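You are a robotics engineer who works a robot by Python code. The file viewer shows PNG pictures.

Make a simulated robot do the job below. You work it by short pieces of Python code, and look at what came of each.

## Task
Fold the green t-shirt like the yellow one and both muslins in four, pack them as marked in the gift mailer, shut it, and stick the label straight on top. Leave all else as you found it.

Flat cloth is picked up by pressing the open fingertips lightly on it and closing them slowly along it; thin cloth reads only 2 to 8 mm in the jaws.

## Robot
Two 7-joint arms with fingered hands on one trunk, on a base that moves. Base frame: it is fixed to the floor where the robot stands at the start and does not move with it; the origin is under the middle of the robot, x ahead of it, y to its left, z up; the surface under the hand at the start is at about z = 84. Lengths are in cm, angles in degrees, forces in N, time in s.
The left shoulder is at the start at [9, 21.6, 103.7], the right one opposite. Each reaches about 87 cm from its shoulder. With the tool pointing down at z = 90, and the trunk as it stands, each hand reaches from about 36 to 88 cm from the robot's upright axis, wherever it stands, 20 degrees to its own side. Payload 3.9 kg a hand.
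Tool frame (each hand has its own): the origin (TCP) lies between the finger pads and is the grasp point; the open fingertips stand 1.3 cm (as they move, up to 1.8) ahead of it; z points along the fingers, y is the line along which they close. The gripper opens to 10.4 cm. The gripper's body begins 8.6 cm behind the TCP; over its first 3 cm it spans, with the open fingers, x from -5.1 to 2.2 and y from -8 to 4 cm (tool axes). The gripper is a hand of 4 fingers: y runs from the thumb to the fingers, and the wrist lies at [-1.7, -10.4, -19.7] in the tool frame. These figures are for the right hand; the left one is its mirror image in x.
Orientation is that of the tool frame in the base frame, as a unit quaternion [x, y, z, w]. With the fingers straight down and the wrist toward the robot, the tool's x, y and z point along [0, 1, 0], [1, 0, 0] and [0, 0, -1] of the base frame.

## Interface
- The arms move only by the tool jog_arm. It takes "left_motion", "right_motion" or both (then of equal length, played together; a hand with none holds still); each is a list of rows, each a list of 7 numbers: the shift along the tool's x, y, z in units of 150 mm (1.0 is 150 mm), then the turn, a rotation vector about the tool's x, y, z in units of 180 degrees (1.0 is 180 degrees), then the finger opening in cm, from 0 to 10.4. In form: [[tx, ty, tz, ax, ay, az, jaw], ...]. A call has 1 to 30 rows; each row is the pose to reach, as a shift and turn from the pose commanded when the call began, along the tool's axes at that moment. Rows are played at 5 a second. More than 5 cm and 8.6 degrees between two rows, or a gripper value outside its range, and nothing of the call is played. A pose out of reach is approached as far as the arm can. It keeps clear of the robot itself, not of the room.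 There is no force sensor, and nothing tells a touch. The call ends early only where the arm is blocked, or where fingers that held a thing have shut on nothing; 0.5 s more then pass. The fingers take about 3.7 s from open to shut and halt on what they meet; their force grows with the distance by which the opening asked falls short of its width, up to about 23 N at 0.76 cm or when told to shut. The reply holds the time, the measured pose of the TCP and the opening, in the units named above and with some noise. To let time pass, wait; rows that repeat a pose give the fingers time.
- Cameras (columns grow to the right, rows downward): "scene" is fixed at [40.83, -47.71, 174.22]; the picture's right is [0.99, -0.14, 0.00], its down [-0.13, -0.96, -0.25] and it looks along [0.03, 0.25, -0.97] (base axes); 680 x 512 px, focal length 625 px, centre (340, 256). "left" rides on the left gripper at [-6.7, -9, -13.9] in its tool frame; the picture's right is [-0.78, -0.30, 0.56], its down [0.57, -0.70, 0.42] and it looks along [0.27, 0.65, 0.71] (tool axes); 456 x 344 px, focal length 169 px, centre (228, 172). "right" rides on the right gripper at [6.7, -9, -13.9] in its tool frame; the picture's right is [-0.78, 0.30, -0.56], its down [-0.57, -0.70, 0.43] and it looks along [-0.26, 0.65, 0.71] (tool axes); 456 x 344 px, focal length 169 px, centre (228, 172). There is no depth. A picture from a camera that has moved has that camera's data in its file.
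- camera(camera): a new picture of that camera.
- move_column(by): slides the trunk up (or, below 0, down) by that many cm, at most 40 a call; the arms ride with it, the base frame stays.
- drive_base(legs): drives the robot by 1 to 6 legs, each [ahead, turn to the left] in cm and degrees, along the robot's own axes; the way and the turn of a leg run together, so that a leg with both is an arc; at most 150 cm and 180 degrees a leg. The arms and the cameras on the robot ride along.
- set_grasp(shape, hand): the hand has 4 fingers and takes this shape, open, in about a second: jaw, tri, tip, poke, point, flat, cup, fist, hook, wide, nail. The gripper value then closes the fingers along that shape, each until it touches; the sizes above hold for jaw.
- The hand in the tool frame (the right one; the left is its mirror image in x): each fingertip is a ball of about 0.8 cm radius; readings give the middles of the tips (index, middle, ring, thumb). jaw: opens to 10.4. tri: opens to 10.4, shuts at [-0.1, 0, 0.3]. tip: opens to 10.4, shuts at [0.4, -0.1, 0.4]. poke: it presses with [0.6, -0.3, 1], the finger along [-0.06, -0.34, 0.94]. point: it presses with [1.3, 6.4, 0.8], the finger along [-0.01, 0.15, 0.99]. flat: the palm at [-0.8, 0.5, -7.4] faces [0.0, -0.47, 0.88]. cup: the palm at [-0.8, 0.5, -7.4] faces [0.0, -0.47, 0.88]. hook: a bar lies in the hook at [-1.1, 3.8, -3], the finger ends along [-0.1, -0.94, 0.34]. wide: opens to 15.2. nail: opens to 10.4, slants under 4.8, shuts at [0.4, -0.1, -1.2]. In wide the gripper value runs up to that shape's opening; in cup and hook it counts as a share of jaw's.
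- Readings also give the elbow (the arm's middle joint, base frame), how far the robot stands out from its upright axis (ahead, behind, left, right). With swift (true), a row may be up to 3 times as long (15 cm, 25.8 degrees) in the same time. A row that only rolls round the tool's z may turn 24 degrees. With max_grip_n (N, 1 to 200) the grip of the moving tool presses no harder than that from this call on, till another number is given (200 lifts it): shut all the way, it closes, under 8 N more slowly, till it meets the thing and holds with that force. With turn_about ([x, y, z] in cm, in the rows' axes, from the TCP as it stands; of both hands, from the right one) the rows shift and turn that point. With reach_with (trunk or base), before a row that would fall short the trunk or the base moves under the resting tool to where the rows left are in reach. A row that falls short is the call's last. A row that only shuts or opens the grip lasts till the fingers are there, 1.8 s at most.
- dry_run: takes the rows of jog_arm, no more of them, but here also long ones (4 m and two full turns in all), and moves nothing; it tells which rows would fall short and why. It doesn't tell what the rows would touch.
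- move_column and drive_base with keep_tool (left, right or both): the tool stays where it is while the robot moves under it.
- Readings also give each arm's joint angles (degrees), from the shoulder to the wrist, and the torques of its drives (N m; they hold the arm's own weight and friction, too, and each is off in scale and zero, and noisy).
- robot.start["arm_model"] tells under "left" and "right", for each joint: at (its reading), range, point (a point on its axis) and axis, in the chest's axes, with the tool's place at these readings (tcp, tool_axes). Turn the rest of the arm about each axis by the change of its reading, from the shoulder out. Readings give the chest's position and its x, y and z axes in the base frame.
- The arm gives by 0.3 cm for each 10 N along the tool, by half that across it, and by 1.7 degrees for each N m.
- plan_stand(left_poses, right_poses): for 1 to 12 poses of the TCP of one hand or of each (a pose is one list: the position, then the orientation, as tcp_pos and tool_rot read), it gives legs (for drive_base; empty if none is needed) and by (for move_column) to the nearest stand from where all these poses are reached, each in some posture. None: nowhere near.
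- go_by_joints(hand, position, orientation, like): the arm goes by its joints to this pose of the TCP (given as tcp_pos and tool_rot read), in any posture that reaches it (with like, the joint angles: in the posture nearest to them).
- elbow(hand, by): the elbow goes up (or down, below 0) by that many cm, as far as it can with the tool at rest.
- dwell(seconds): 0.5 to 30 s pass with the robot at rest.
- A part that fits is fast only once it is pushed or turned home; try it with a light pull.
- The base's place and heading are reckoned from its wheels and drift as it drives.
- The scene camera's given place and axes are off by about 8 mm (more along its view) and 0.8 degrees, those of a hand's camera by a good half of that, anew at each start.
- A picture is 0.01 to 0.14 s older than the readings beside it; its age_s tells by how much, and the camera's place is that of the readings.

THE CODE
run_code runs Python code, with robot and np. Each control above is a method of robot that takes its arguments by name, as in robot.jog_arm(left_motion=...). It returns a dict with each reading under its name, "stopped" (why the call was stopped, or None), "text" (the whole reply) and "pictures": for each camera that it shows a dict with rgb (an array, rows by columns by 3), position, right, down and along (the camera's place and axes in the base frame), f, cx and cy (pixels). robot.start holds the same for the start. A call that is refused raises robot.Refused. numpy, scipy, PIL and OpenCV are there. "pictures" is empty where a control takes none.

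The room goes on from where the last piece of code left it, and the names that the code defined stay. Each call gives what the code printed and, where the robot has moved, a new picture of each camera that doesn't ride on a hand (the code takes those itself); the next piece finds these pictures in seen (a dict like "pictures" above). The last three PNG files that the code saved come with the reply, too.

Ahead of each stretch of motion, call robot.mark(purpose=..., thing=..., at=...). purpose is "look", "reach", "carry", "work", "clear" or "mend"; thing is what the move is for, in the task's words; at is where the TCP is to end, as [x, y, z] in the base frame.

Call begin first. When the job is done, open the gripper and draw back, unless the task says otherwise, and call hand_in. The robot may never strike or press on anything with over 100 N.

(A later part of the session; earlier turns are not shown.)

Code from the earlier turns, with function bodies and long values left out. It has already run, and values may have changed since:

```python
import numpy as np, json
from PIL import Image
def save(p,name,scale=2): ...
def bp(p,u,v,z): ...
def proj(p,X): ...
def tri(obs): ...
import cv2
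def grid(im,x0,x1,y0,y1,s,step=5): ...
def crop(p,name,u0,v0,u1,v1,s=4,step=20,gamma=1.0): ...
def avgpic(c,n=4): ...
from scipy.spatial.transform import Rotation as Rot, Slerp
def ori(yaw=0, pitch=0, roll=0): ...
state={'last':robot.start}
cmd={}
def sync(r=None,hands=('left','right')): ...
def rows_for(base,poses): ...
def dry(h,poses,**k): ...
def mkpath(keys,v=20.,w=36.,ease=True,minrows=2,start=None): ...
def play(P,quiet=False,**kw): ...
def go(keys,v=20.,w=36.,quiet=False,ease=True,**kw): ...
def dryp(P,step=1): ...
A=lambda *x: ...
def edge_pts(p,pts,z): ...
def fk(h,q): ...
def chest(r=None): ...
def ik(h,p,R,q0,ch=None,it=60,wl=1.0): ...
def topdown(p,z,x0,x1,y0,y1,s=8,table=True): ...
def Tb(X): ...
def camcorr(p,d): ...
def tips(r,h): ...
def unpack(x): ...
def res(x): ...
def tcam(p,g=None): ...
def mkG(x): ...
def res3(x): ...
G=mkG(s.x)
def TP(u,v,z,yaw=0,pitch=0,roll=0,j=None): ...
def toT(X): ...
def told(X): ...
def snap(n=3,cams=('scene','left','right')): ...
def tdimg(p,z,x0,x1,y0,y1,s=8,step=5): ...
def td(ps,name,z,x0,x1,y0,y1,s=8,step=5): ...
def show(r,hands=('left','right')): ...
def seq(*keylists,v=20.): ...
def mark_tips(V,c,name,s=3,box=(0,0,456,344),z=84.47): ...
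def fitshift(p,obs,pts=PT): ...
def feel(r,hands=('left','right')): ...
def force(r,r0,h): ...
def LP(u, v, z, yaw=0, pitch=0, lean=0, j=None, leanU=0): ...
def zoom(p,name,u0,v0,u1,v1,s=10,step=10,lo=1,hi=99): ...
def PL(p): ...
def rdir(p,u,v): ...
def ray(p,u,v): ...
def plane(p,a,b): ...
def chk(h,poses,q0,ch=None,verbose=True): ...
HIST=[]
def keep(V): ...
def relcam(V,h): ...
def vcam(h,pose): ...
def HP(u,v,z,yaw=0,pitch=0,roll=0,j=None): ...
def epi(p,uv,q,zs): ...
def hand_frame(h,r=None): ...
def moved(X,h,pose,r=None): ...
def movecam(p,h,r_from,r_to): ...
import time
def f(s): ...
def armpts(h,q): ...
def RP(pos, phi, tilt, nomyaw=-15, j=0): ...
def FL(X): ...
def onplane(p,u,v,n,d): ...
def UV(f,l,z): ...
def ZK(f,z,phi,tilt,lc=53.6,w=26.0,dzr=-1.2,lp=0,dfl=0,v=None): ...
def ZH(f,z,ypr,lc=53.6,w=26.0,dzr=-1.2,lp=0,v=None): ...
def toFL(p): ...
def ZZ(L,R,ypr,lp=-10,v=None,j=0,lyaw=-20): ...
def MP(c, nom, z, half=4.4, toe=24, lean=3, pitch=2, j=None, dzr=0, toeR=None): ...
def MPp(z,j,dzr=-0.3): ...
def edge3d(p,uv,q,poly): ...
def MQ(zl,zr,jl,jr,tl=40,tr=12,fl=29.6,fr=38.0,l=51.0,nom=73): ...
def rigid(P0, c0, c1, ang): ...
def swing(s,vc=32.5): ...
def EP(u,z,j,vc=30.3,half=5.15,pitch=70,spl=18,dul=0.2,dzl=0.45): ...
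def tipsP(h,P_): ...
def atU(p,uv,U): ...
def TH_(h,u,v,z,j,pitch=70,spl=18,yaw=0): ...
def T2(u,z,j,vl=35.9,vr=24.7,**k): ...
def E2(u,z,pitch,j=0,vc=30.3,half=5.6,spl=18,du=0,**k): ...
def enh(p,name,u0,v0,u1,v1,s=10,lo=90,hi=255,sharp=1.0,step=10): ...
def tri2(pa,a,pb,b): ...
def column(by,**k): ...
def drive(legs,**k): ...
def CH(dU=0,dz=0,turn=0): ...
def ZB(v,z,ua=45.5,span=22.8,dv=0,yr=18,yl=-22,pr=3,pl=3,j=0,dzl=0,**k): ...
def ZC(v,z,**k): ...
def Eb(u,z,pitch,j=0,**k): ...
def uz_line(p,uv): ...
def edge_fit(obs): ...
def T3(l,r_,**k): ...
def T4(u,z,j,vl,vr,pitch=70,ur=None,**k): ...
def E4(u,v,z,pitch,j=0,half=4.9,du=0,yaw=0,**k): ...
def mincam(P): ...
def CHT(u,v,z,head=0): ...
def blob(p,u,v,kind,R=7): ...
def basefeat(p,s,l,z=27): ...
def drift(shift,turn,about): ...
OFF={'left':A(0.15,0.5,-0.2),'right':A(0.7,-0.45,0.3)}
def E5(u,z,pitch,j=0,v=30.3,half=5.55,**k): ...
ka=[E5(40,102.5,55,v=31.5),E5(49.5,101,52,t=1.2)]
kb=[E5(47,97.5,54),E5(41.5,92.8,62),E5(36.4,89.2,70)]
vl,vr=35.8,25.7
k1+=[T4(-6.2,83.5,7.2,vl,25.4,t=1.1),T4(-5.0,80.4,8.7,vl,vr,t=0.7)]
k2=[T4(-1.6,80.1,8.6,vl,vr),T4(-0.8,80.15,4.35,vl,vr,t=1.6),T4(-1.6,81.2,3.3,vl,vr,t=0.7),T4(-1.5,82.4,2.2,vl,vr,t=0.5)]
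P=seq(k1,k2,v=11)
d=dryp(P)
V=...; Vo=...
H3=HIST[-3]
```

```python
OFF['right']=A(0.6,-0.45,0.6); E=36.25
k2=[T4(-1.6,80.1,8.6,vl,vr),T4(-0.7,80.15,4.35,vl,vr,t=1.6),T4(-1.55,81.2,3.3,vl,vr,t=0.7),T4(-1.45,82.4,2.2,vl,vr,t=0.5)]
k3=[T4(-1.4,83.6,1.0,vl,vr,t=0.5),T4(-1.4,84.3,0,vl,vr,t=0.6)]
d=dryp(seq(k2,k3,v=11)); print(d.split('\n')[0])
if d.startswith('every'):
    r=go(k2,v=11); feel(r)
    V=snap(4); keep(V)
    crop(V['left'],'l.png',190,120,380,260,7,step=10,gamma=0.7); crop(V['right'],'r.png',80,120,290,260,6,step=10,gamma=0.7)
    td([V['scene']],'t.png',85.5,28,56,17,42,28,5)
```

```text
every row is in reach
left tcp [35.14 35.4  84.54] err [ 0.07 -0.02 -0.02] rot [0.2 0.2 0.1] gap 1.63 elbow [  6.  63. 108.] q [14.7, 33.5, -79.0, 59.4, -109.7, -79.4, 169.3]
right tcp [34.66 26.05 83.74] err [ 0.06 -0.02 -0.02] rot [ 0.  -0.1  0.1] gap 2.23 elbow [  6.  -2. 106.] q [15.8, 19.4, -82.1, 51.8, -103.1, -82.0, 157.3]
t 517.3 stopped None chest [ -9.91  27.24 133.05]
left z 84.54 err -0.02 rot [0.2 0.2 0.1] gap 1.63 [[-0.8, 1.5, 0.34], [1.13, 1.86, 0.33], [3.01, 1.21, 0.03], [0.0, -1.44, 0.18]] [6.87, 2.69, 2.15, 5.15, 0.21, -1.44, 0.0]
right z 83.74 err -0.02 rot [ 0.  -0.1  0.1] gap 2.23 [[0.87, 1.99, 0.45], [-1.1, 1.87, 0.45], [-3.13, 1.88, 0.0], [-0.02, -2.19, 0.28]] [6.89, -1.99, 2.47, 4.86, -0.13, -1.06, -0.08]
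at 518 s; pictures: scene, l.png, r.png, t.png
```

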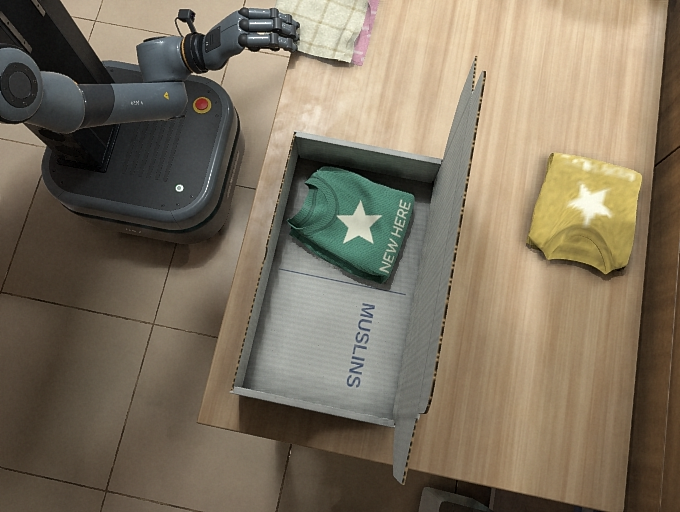

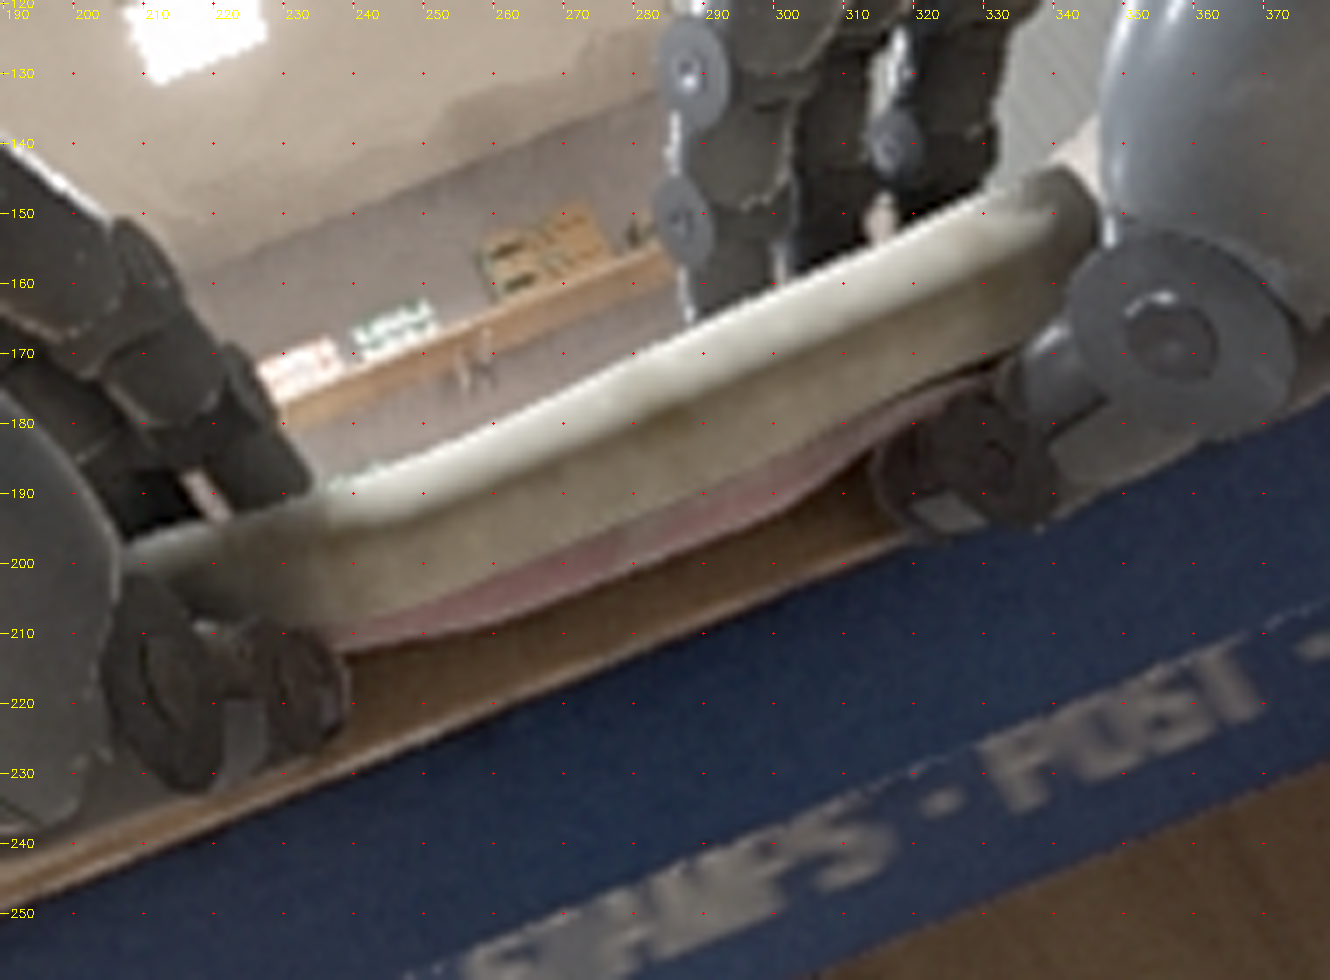

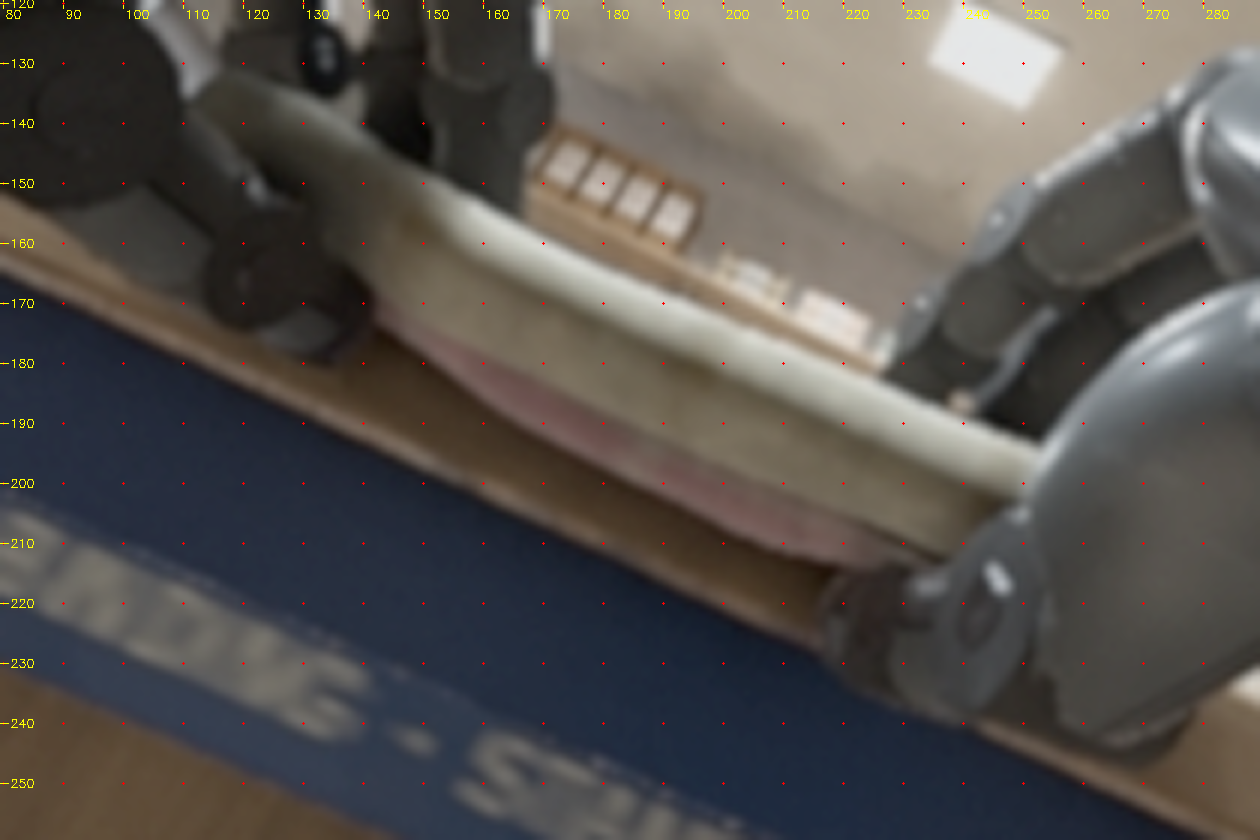

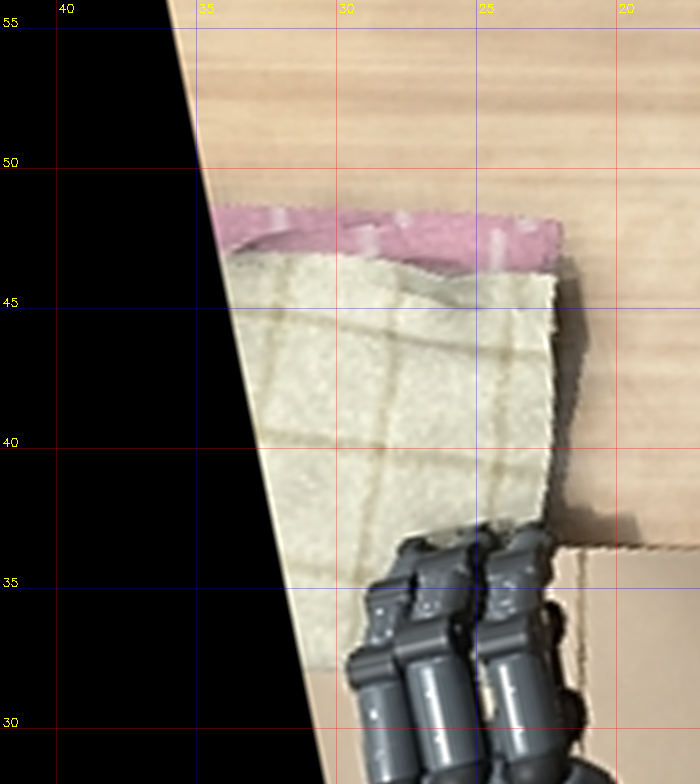

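```python
r=go(k3,quiet=True); feel(r)
print([(toT(cmd[h][0])+OFF[h]).round(2) for h in cmd])
def E6(u,z,pitch,j=0,v=30.75,half=5.1,**k): return E4(u,v,z,pitch,j,half=half,**k)
ka=[E6(35.3,87.5,68),E6(38.5,93.5,60),E6(44,101,52,v=30),E6(42,107,50,v=28)]
P=mkpath(ka,v=11); d=dryp(P); print(d.split('\n')[0],mincam(P))
if d.startswith('every'):
    robot.mark(purpose='carry',thing='both muslins',at=told([48.5,-25.5,88]))
    r=play(P); feel(r); time.sleep(0.8)
    V=snap(4); keep(V)
    crop(V['left'],'l.png',150,100,456,344,4,step=40,gamma=0.7); crop(V['right'],'r.png',0,100,306,344,4,step=40,gamma=0.7)
```

```text
left z 85.40 err -0.02 rot [0.1 0.3 0. ] gap 0.66 [[-0.8, 0.94, 0.32], [1.11, 1.11, 0.36], [3.04, 0.51, -0.03], [-0.07, -0.71, 0.14]] [6.58, 1.96, 2.59, 5.32, 0.21, -1.31, -0.04]
right z 84.60 err -0.03 rot [ 0.  -0.1  0.1] gap 0.09 [[0.81, 1.15, 0.49], [-1.12, 0.98, 0.47], [-2.98, 0.46, -0.05], [0.07, -0.8, 0.27]] [6.62, -1.13, 2.32, 4.83, -0.02, -0.89, -0.1]
[array([34.89, 35.92, 85.22]), array([34.88, 25.62, 85.23])]
every row is in reach 5.070816108114912
left tcp [ 41.86  32.64 107.16] err [ 0.01  0.04 -0.04] rot [ 0.1 -0.1 -0.1] gap 0.65 elbow [  7.  72. 118.] q [19.8, 58.9, -65.6, 117.8, -63.7, -49.5, 128.8]
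right tcp [ 41.49  23.34 106.45] err [ 0.09 -0.01  0.05] rot [-0.1 -0.2  0.1] gap 0.07 elbow [  6. -14. 113.] q [17.5, 47.7, -65.3, 116.3, -60.5, -56.0, 111.9]
t 524.9 stopped None chest [ -9.89  27.27 133.19]
left z 107.16 err -0.04 rot [ 0.1 -0.1 -0.1] gap 0.65 [[-0.8, 0.94, 0.32], [1.09, 1.07, 0.32], [3.04, 0.51, -0.03], [-0.07, -0.71, 0.14]] [8.25, 3.18, 4.6, 7.6, -0.63, -0.77, 0.0]
right z 106.45 err 0.05 rot [-0.1 -0.2  0.1] gap 0.07 [[0.83, 1.19, 0.4], [-1.12, 0.98, 0.47], [-3.01, 0.36, 0.21], [0.07, -0.8, 0.27]] [8.33, 1.54, 6.01, 6.93, -0.93, -0.41, -0.04]
at 525 s; pictures: scene, l.png, r.png
```

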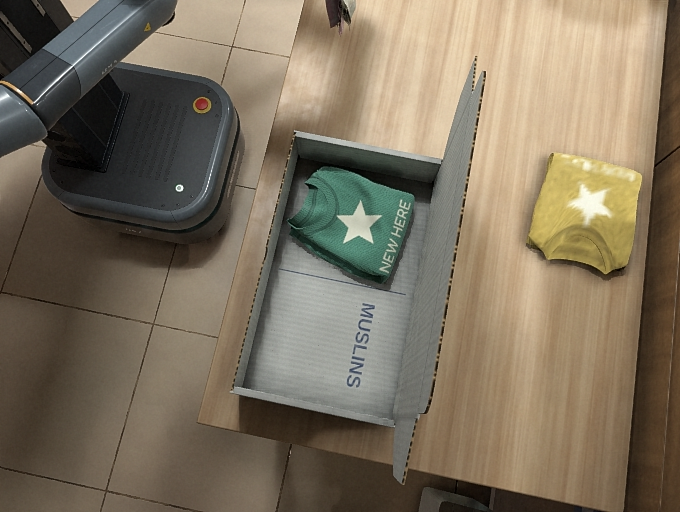

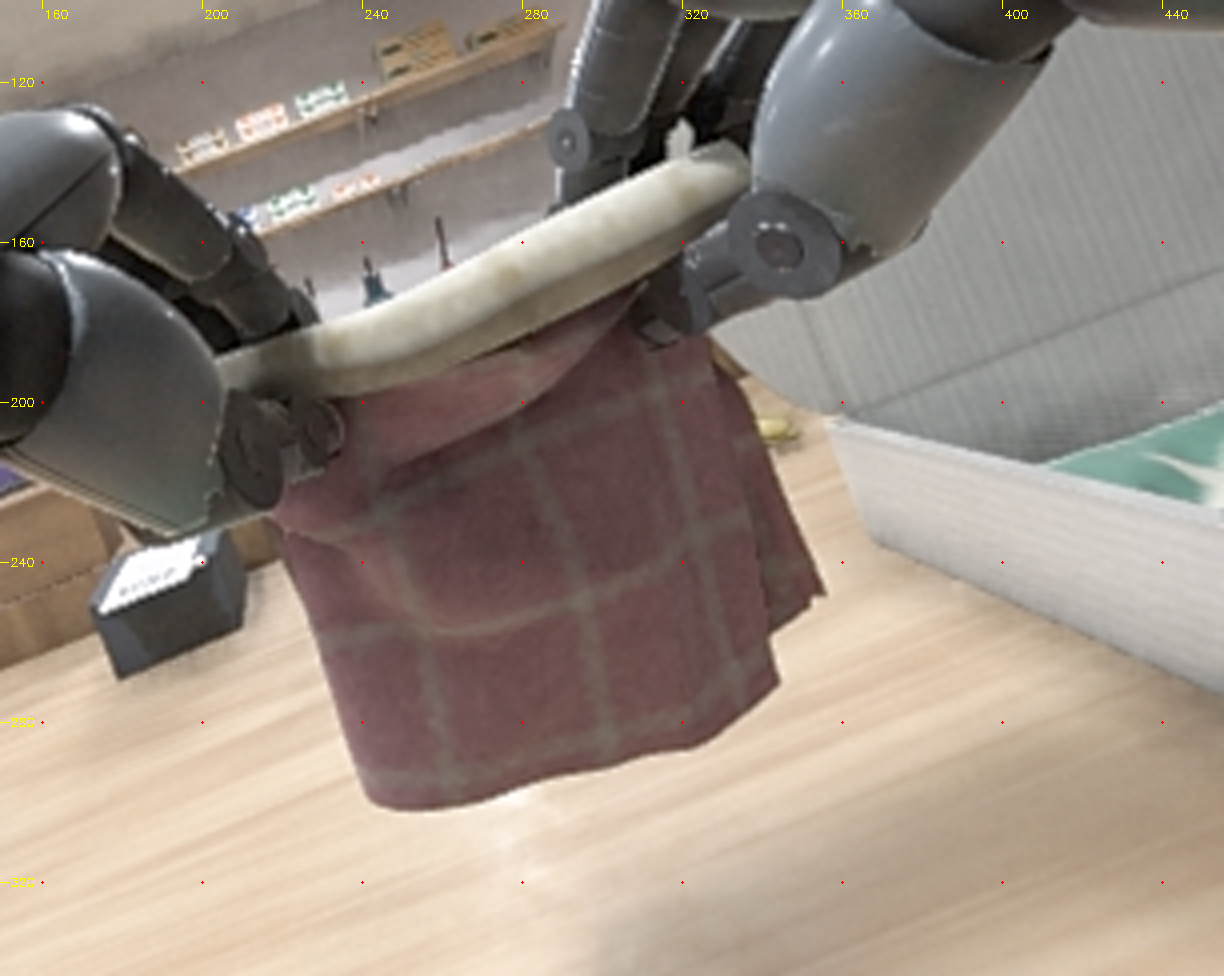

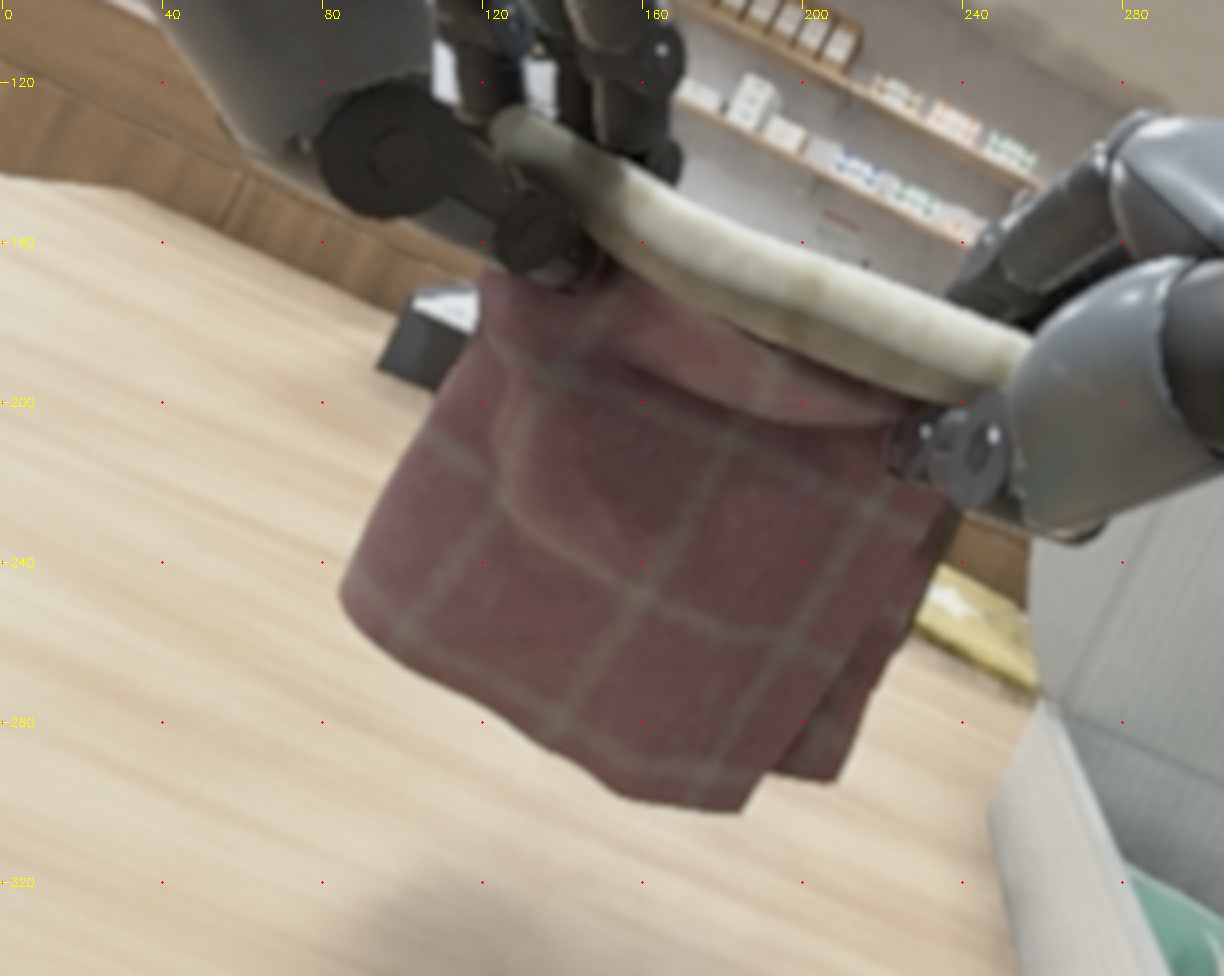

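```python
idx=[i for i,h in enumerate(HIST) if 'left' in h and abs(h['left']['state']['time_s']-439.0)<0.3]; print(idx)
p=HIST[idx[0]]['left']
for uv in [(414,21),(385,4),(455,60),(340,0),(400,0)]: print(uv,bp(p,*uv,0).round(0))
s=V['scene']
for uv in [(0,511),(0,300),(200,511),(420,490),(100,511)]: print('scene',uv,bp(s,*uv,0).round(0),bp(s,*uv,100).round(0))
print(state['last']['stands out'])
```

```text
[63]
(414, 21) [ -51. -129.    0.]
(385, 4) [ -52. -184.    0.]
(455, 60) [-43. -62.   0.]
(340, 0) [ -33. -261.    0.]
(400, 0) [ -61. -175.    0.]
scene (0, 511) [-26. -72.   0.] [ 20. -49. 100.]
scene (0, 300) [-45. -19.   0.] [ 12. -27. 100.]
scene (200, 511) [ 24. -62.   0.] [ 42. -45. 100.]
scene (420, 490) [ 80. -46.   0.] [ 65. -38. 100.]
scene (100, 511) [ -1. -67.   0.] [ 31. -47. 100.]
[55.0, 24.0, 52.0, 48.0]
at 525 s; pictures: none, as the robot has not moved
```

```python
sc_old=V['scene']
r=drive([[2,-85],[37,0],[2,86]]); show(r)
V=snap(4); keep(V)
crop(V['left'],'l.png',0,0,456,344,3,step=40,gamma=0.7); crop(V['right'],'r.png',0,0,456,344,3,step=40,gamma=0.7)
crop(V['scene'],'s.png',0,0,680,512,2,step=40)
```

```text
heading -0.14999999999999858 stopped None
left tcp [ 46.57  -7.23 107.18] err [0. 0. 0.] rot [0. 0. 0.] gap 0.27 elbow [ 12.  32. 118.] q [20.8, 59.2, -66.4, 117.8, -63.4, -49.9, 129.2]
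right tcp [ 46.1  -16.49 106.34] err [0. 0. 0.] rot [0. 0. 0.] gap 0.09 elbow [ 11. -54. 113.] q [17.4, 48.0, -65.1, 116.3, -60.6, -55.3, 112.2]
t 539.1 stopped None chest [ -5.25 -12.48 133.13]
at 541 s; pictures: scene, l.png, r.png, s.png
```

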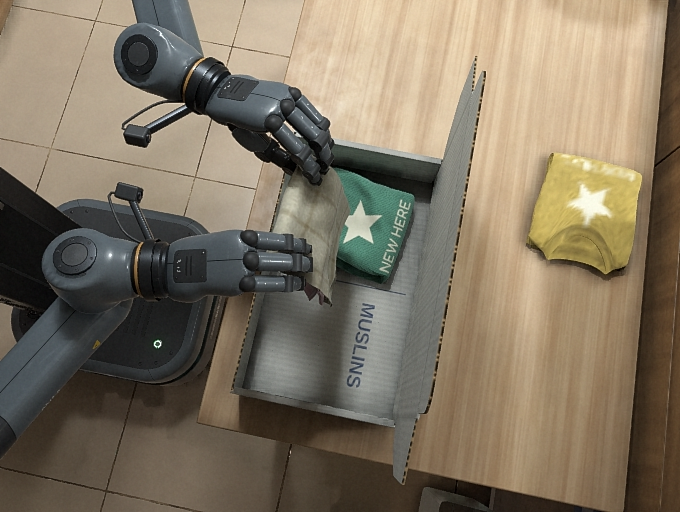

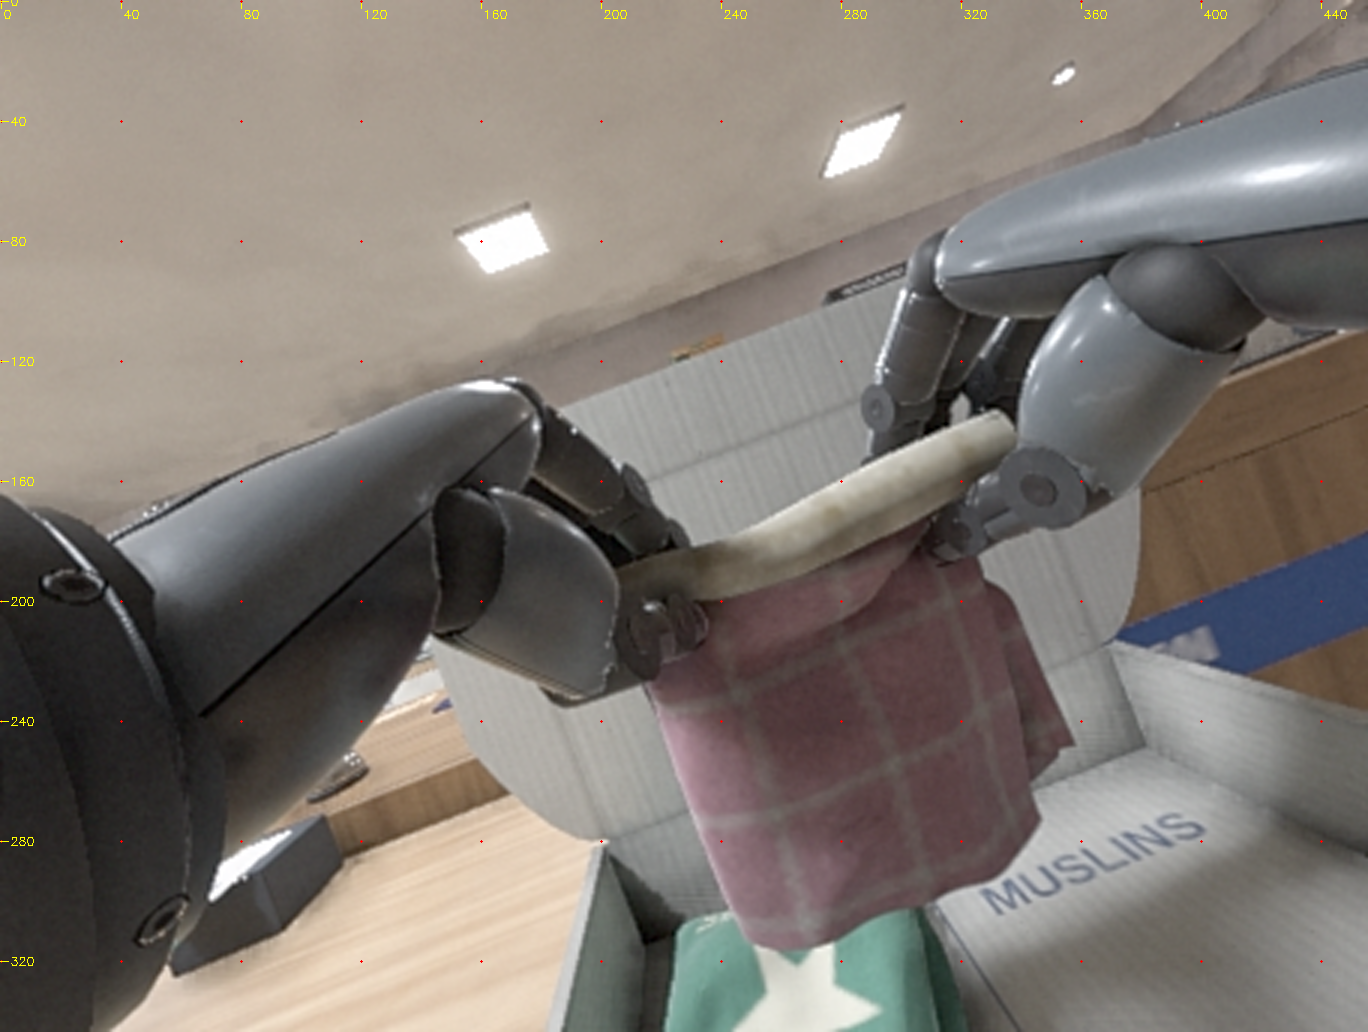

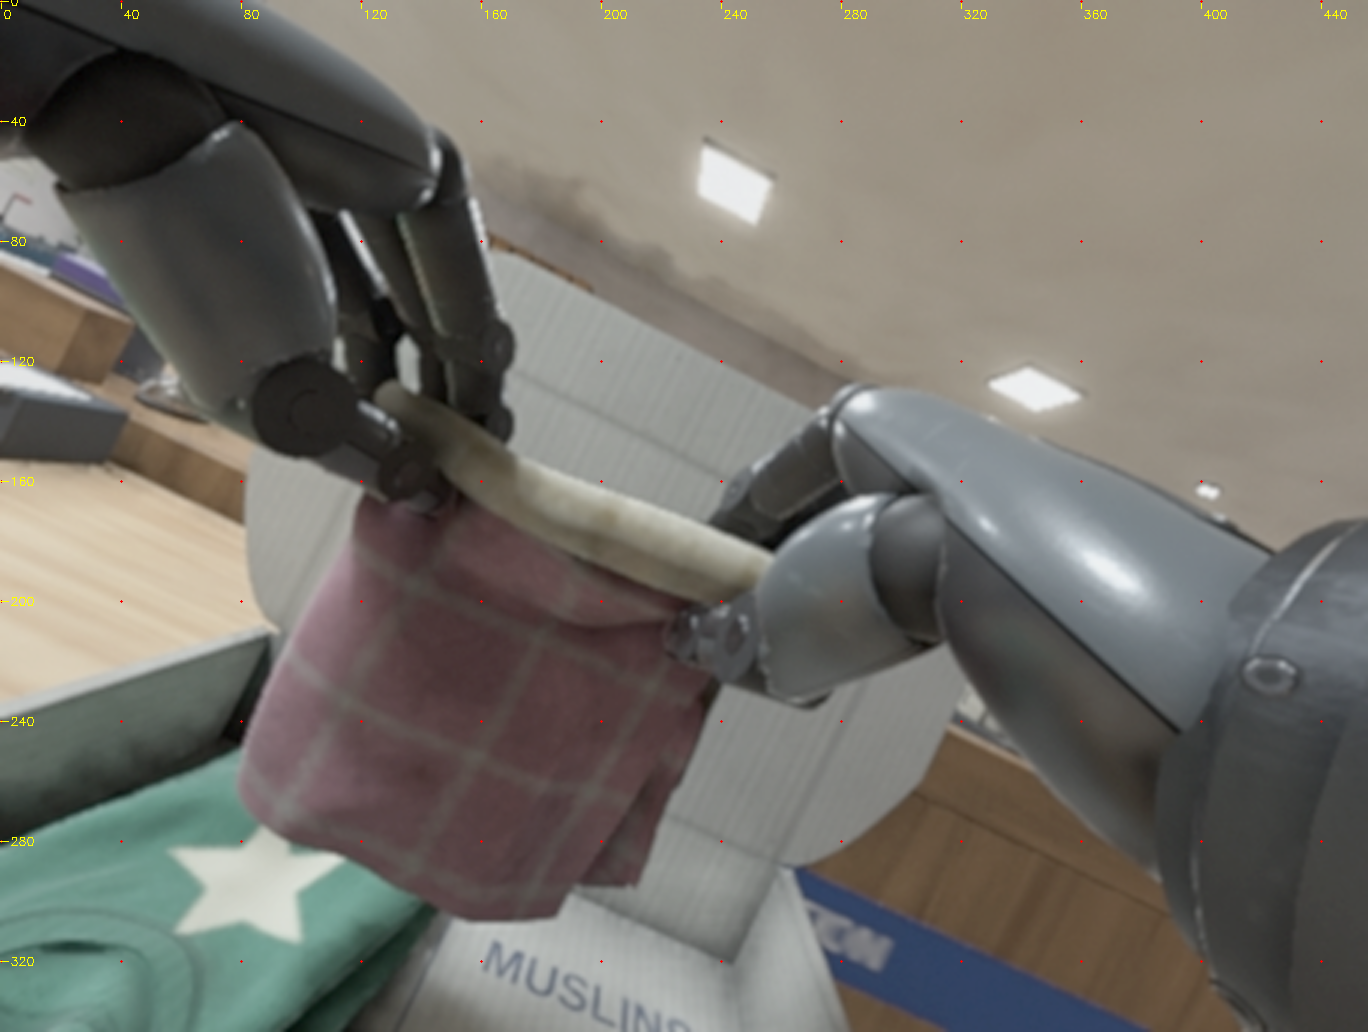

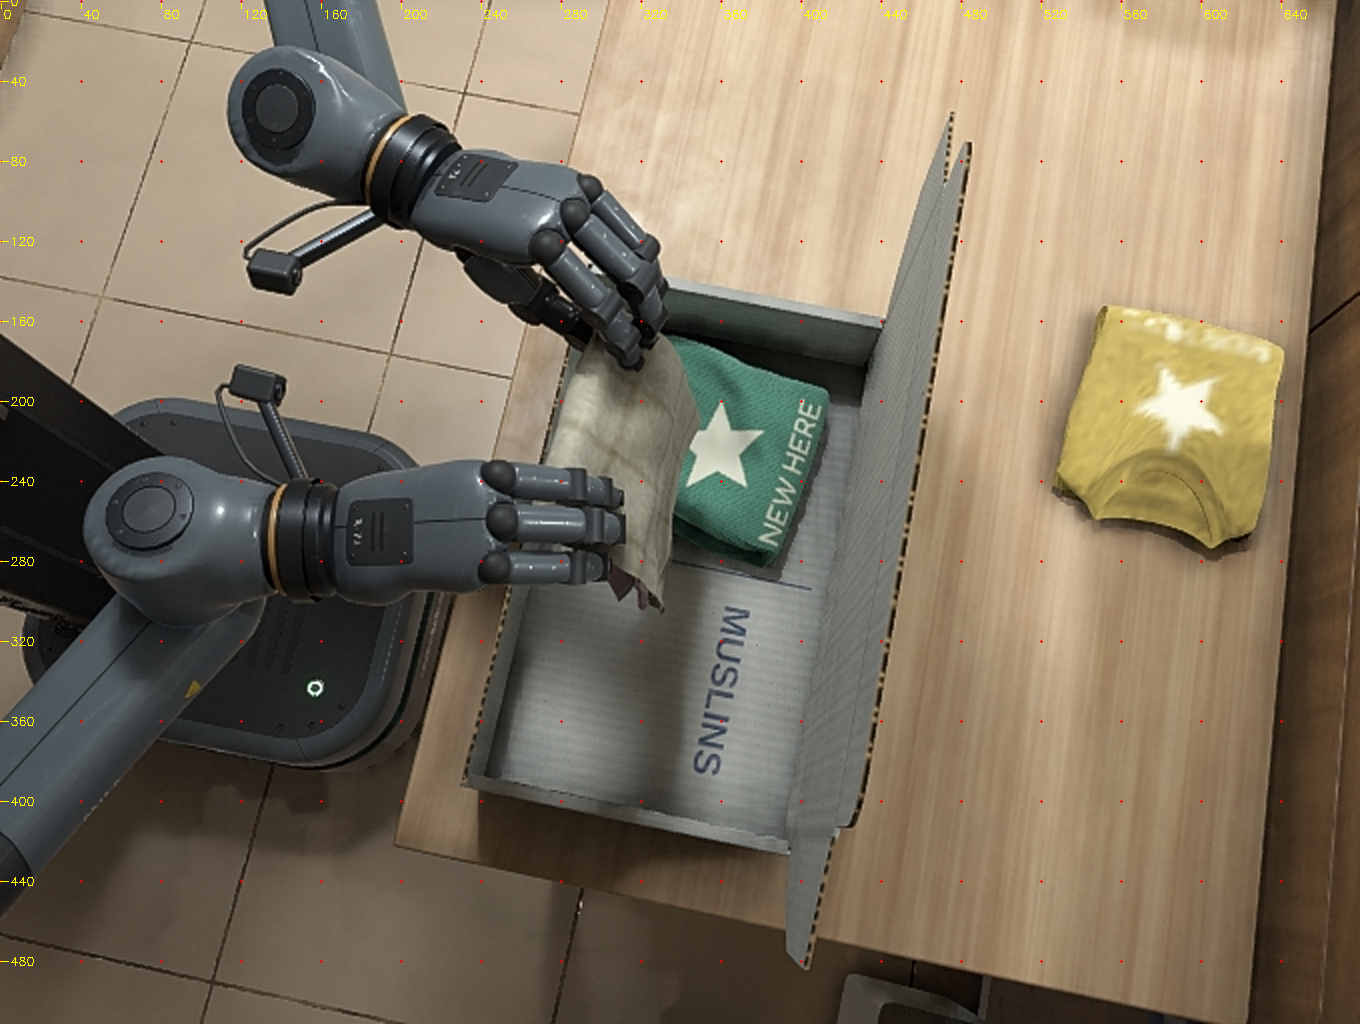

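```python
S=V['scene']
im=S['rgb'].copy(); crop(im,'s.png',100,100,350,320,5,step=20)
im=np.array(Image.open('s.png'))
for h in ('left','right'):
    pts=[toT(x) for x in tips(state['last'],h)]+[V[h]['position']]
    for X_ in pts:
        for Y,col in ((X_,(255,0,0)),(X_+OFF[h],(0,255,0))):
            u,v=proj(S,Y); cv2.circle(im,(int((u-100+0.5)*5),int((v-100+0.5)*5)),3,col,-1)
Image.fromarray(im).save('s.png')
crop(V['left'],'l.png',180,190,420,330,5,step=10,gamma=0.8); crop(V['right'],'r.png',60,190,320,340,5,step=10,gamma=0.8)
print('box corners by scene: ',[ (n,bp(S,*uv,z).round(2)) for n,uv,z in [('frontR out',(231,392),91),('inner floor FR',(243,389),84.3),('backR top',(394,426),91),('backL top',(441,159),91),('frontL',(295,132),91)]])
for h,lst in (('left',[('hingeL',(201,281),91),('hingeR in',(371,215),91),('floorR',(381,249),84.3),('floorL',(215,314),84.3)]),('right',[('hingeL',(91,209),91),('hingeR in',(260,288),91),('floorR',(244,321),84.3)])):
    print(h,[(n,bp(V[h],*uv,z-OFF[h][2]).round(2)) for n,uv,z in lst])
```

```text
box corners by scene:  [('frontR out', array([ 40.47, -31.78,  91.  ])), ('inner floor FR', array([ 40.91, -30.98,  84.3 ])), ('backR top', array([ 62.1 , -31.92,  91.  ])), ('backL top', array([62.44,  6.03, 91.  ])), ('frontL', array([40.9 ,  6.06, 91.  ]))]
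left [('hingeL', array([64.28,  3.98, 91.2 ])), ('hingeR in', array([ 63.16, -33.71,  91.2 ])), ('floorR', array([ 62.38, -32.53,  84.5 ])), ('floorL', array([63.34,  3.43, 84.5 ]))]
right [('hingeL', array([63.73,  5.43, 90.4 ])), ('hingeR in', array([ 62.72, -32.72,  90.4 ])), ('floorR', array([ 61.43, -32.05,  83.7 ]))]
at 541 s; pictures: s.png, l.png, r.png
```

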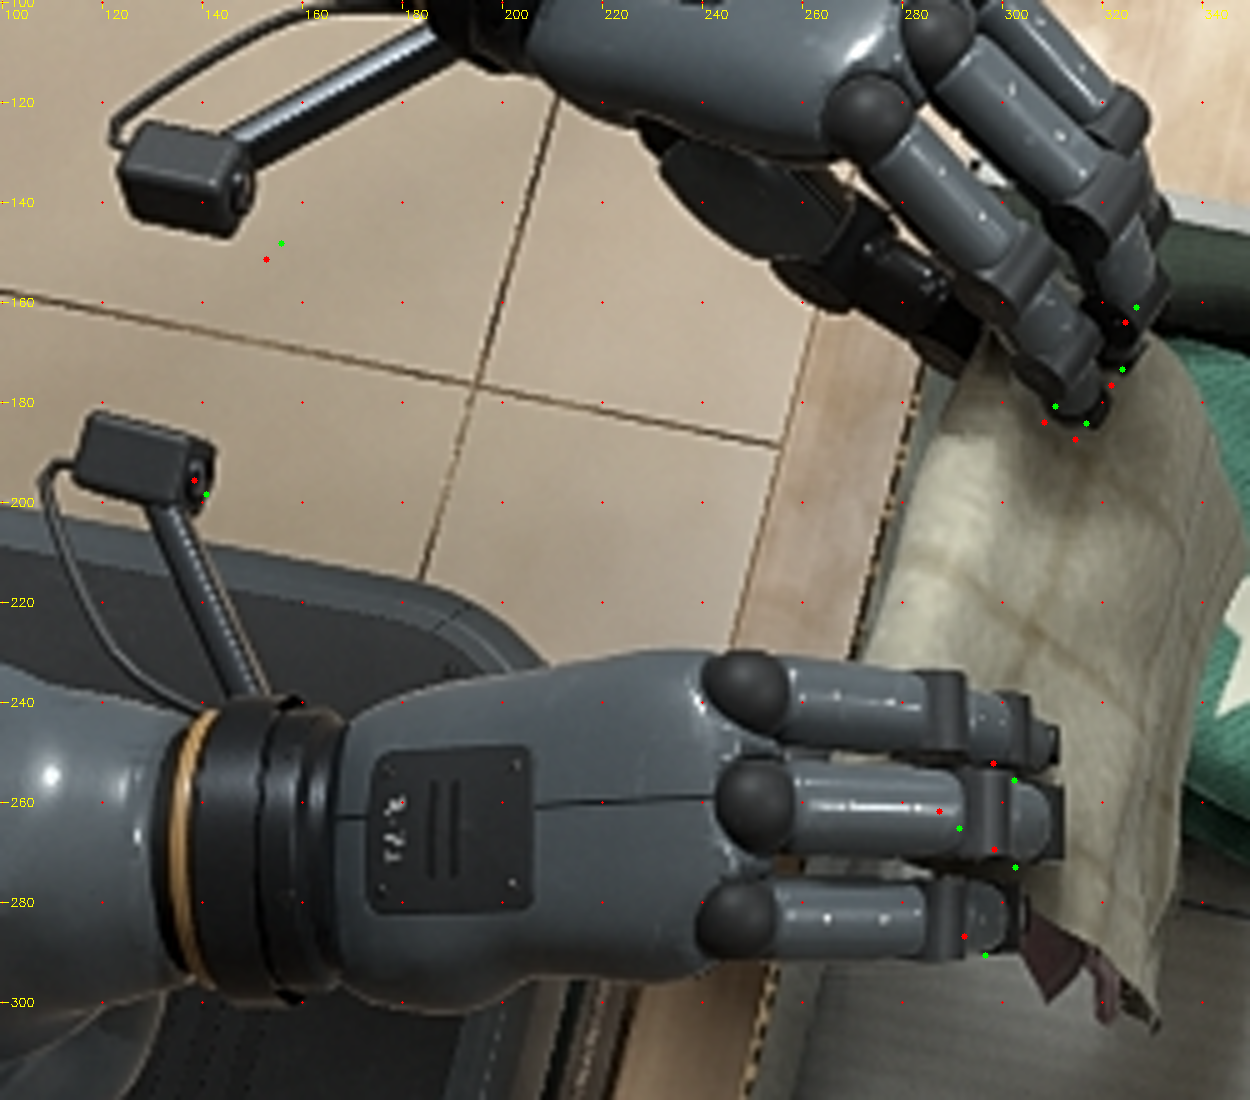

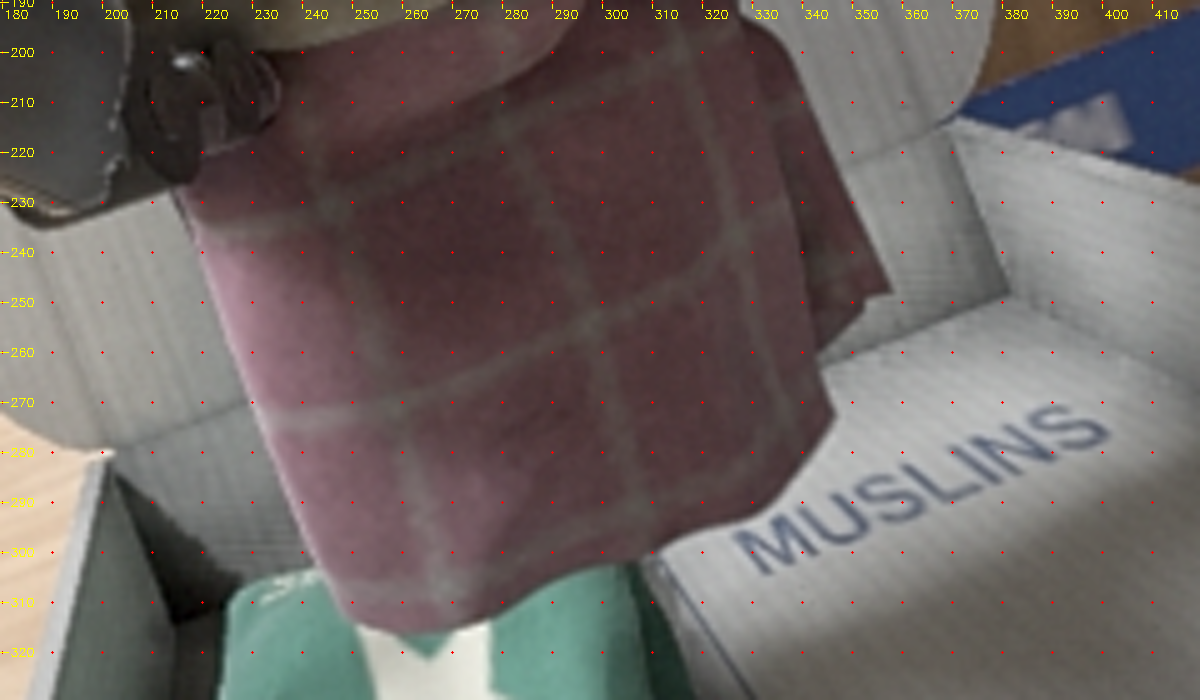

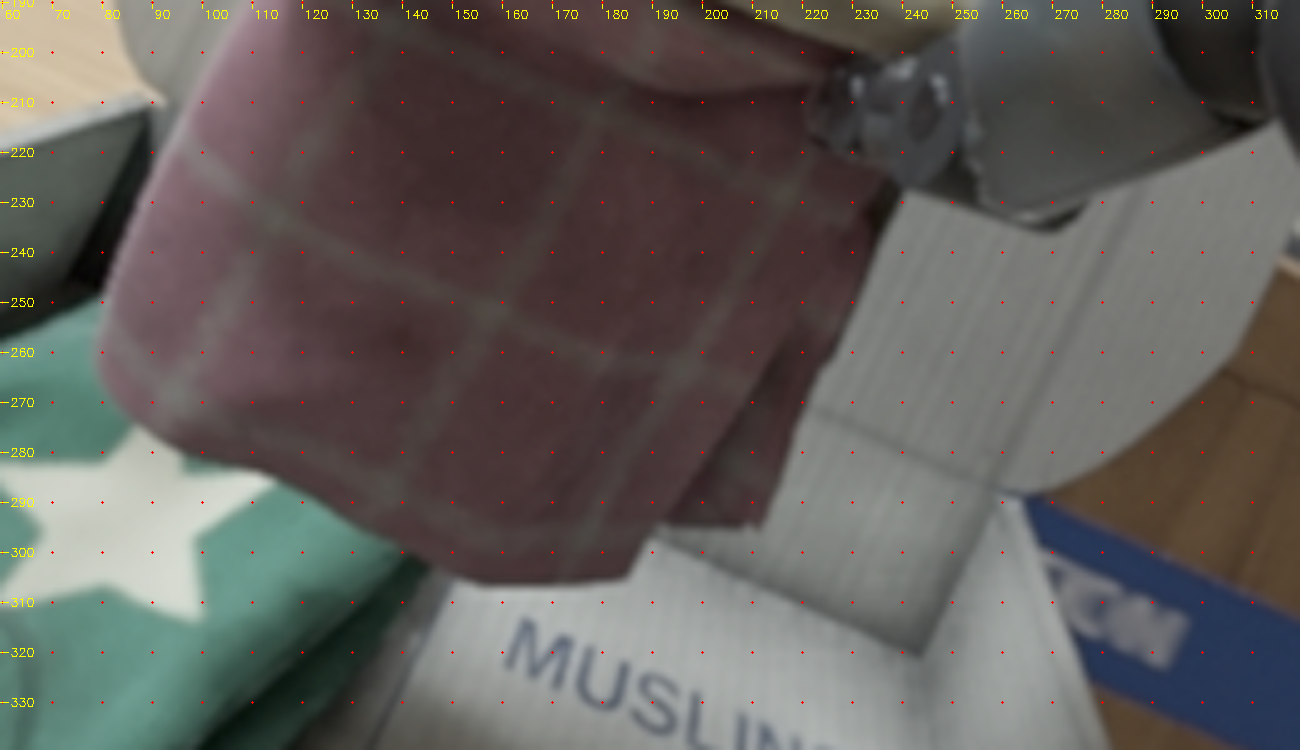

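```python
drift((-0.4,0.95),1.0,(47,-12))
OFF['right']=A(0.6,-0.45,0.5)
print([(toT(cmd[h][0])+OFF[h]).round(2) for h in cmd])
def B6(u,z,pitch,j=0,v=-20.65,half=5.1,sl=24,sr=14,**k):
    d={}
    for h,s,sp in (('left',1,sl),('right',-1,sr)):
        d[h]=HP(*(A(u,v+s*half,z)-OFF[h]),0,pitch,-s*sp,j)
    d.update(k); return d
ka=[B6(52,106,48,v=-18),B6(58,100.3,44,t=1.0)]
kb=[B6(56,97.2,40),B6(51.6,92.2,21,sl=26,sr=12),B6(47.9,87.8,1,sl=28,sr=10)]
kc=[B6(47.9,88.1,0,j=1.5,sl=28,sr=10,t=0.6),B6(47.8,89,0,j=3,sl=28,sr=10,t=0.6),B6(46.8,93,3,j=4,sl=26,sr=12,t=0.6),B6(45,99,10,j=4,half=7,t=0.6)]
P=seq(ka,kb,kc,v=10); d=dryp(P); print(d.split('\n')[0],mincam(P))
if d.startswith('every'):
    robot.mark(purpose='carry',thing='both muslins',at=told([47.3,-25.3,87.3]))
    r=go(ka,v=11); time.sleep(1.0)
    V=snap(3); keep(V)
    crop(V['left'],'l.png',150,100,456,344,4,step=40,gamma=0.7); crop(V['right'],'r.png',0,100,346,344,4,step=40,gamma=0.7)
    crop(V['scene'],'s.png',200,200,460,460,4,step=20)
```

```text
[array([ 46.24,  -5.78, 106.98]), array([ 46.38, -16.01, 106.84])]
every row is in reach 5.0585836892504865
left tcp [ 57.89 -16.06 100.5 ] err [ 0.04 -0.01  0.  ] rot [-0.3  0.1  0.1] gap 0.27 elbow [ 20.  21. 113.] q [35.4, 32.7, -68.8, 83.1, -57.7, -39.8, 131.1]
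right tcp [ 57.43 -25.25  99.8 ] err [ 0.03  0.05 -0.  ] rot [-0.2  0.1  0. ] gap 0.09 elbow [ 14. -55. 116.] q [23.2, 51.4, -58.6, 93.6, -59.6, -36.3, 129.5]
t 544.2 stopped None chest [ -5.63 -12.45 133.16]
at 547 s; pictures: scene, l.png, r.png, s.png
```

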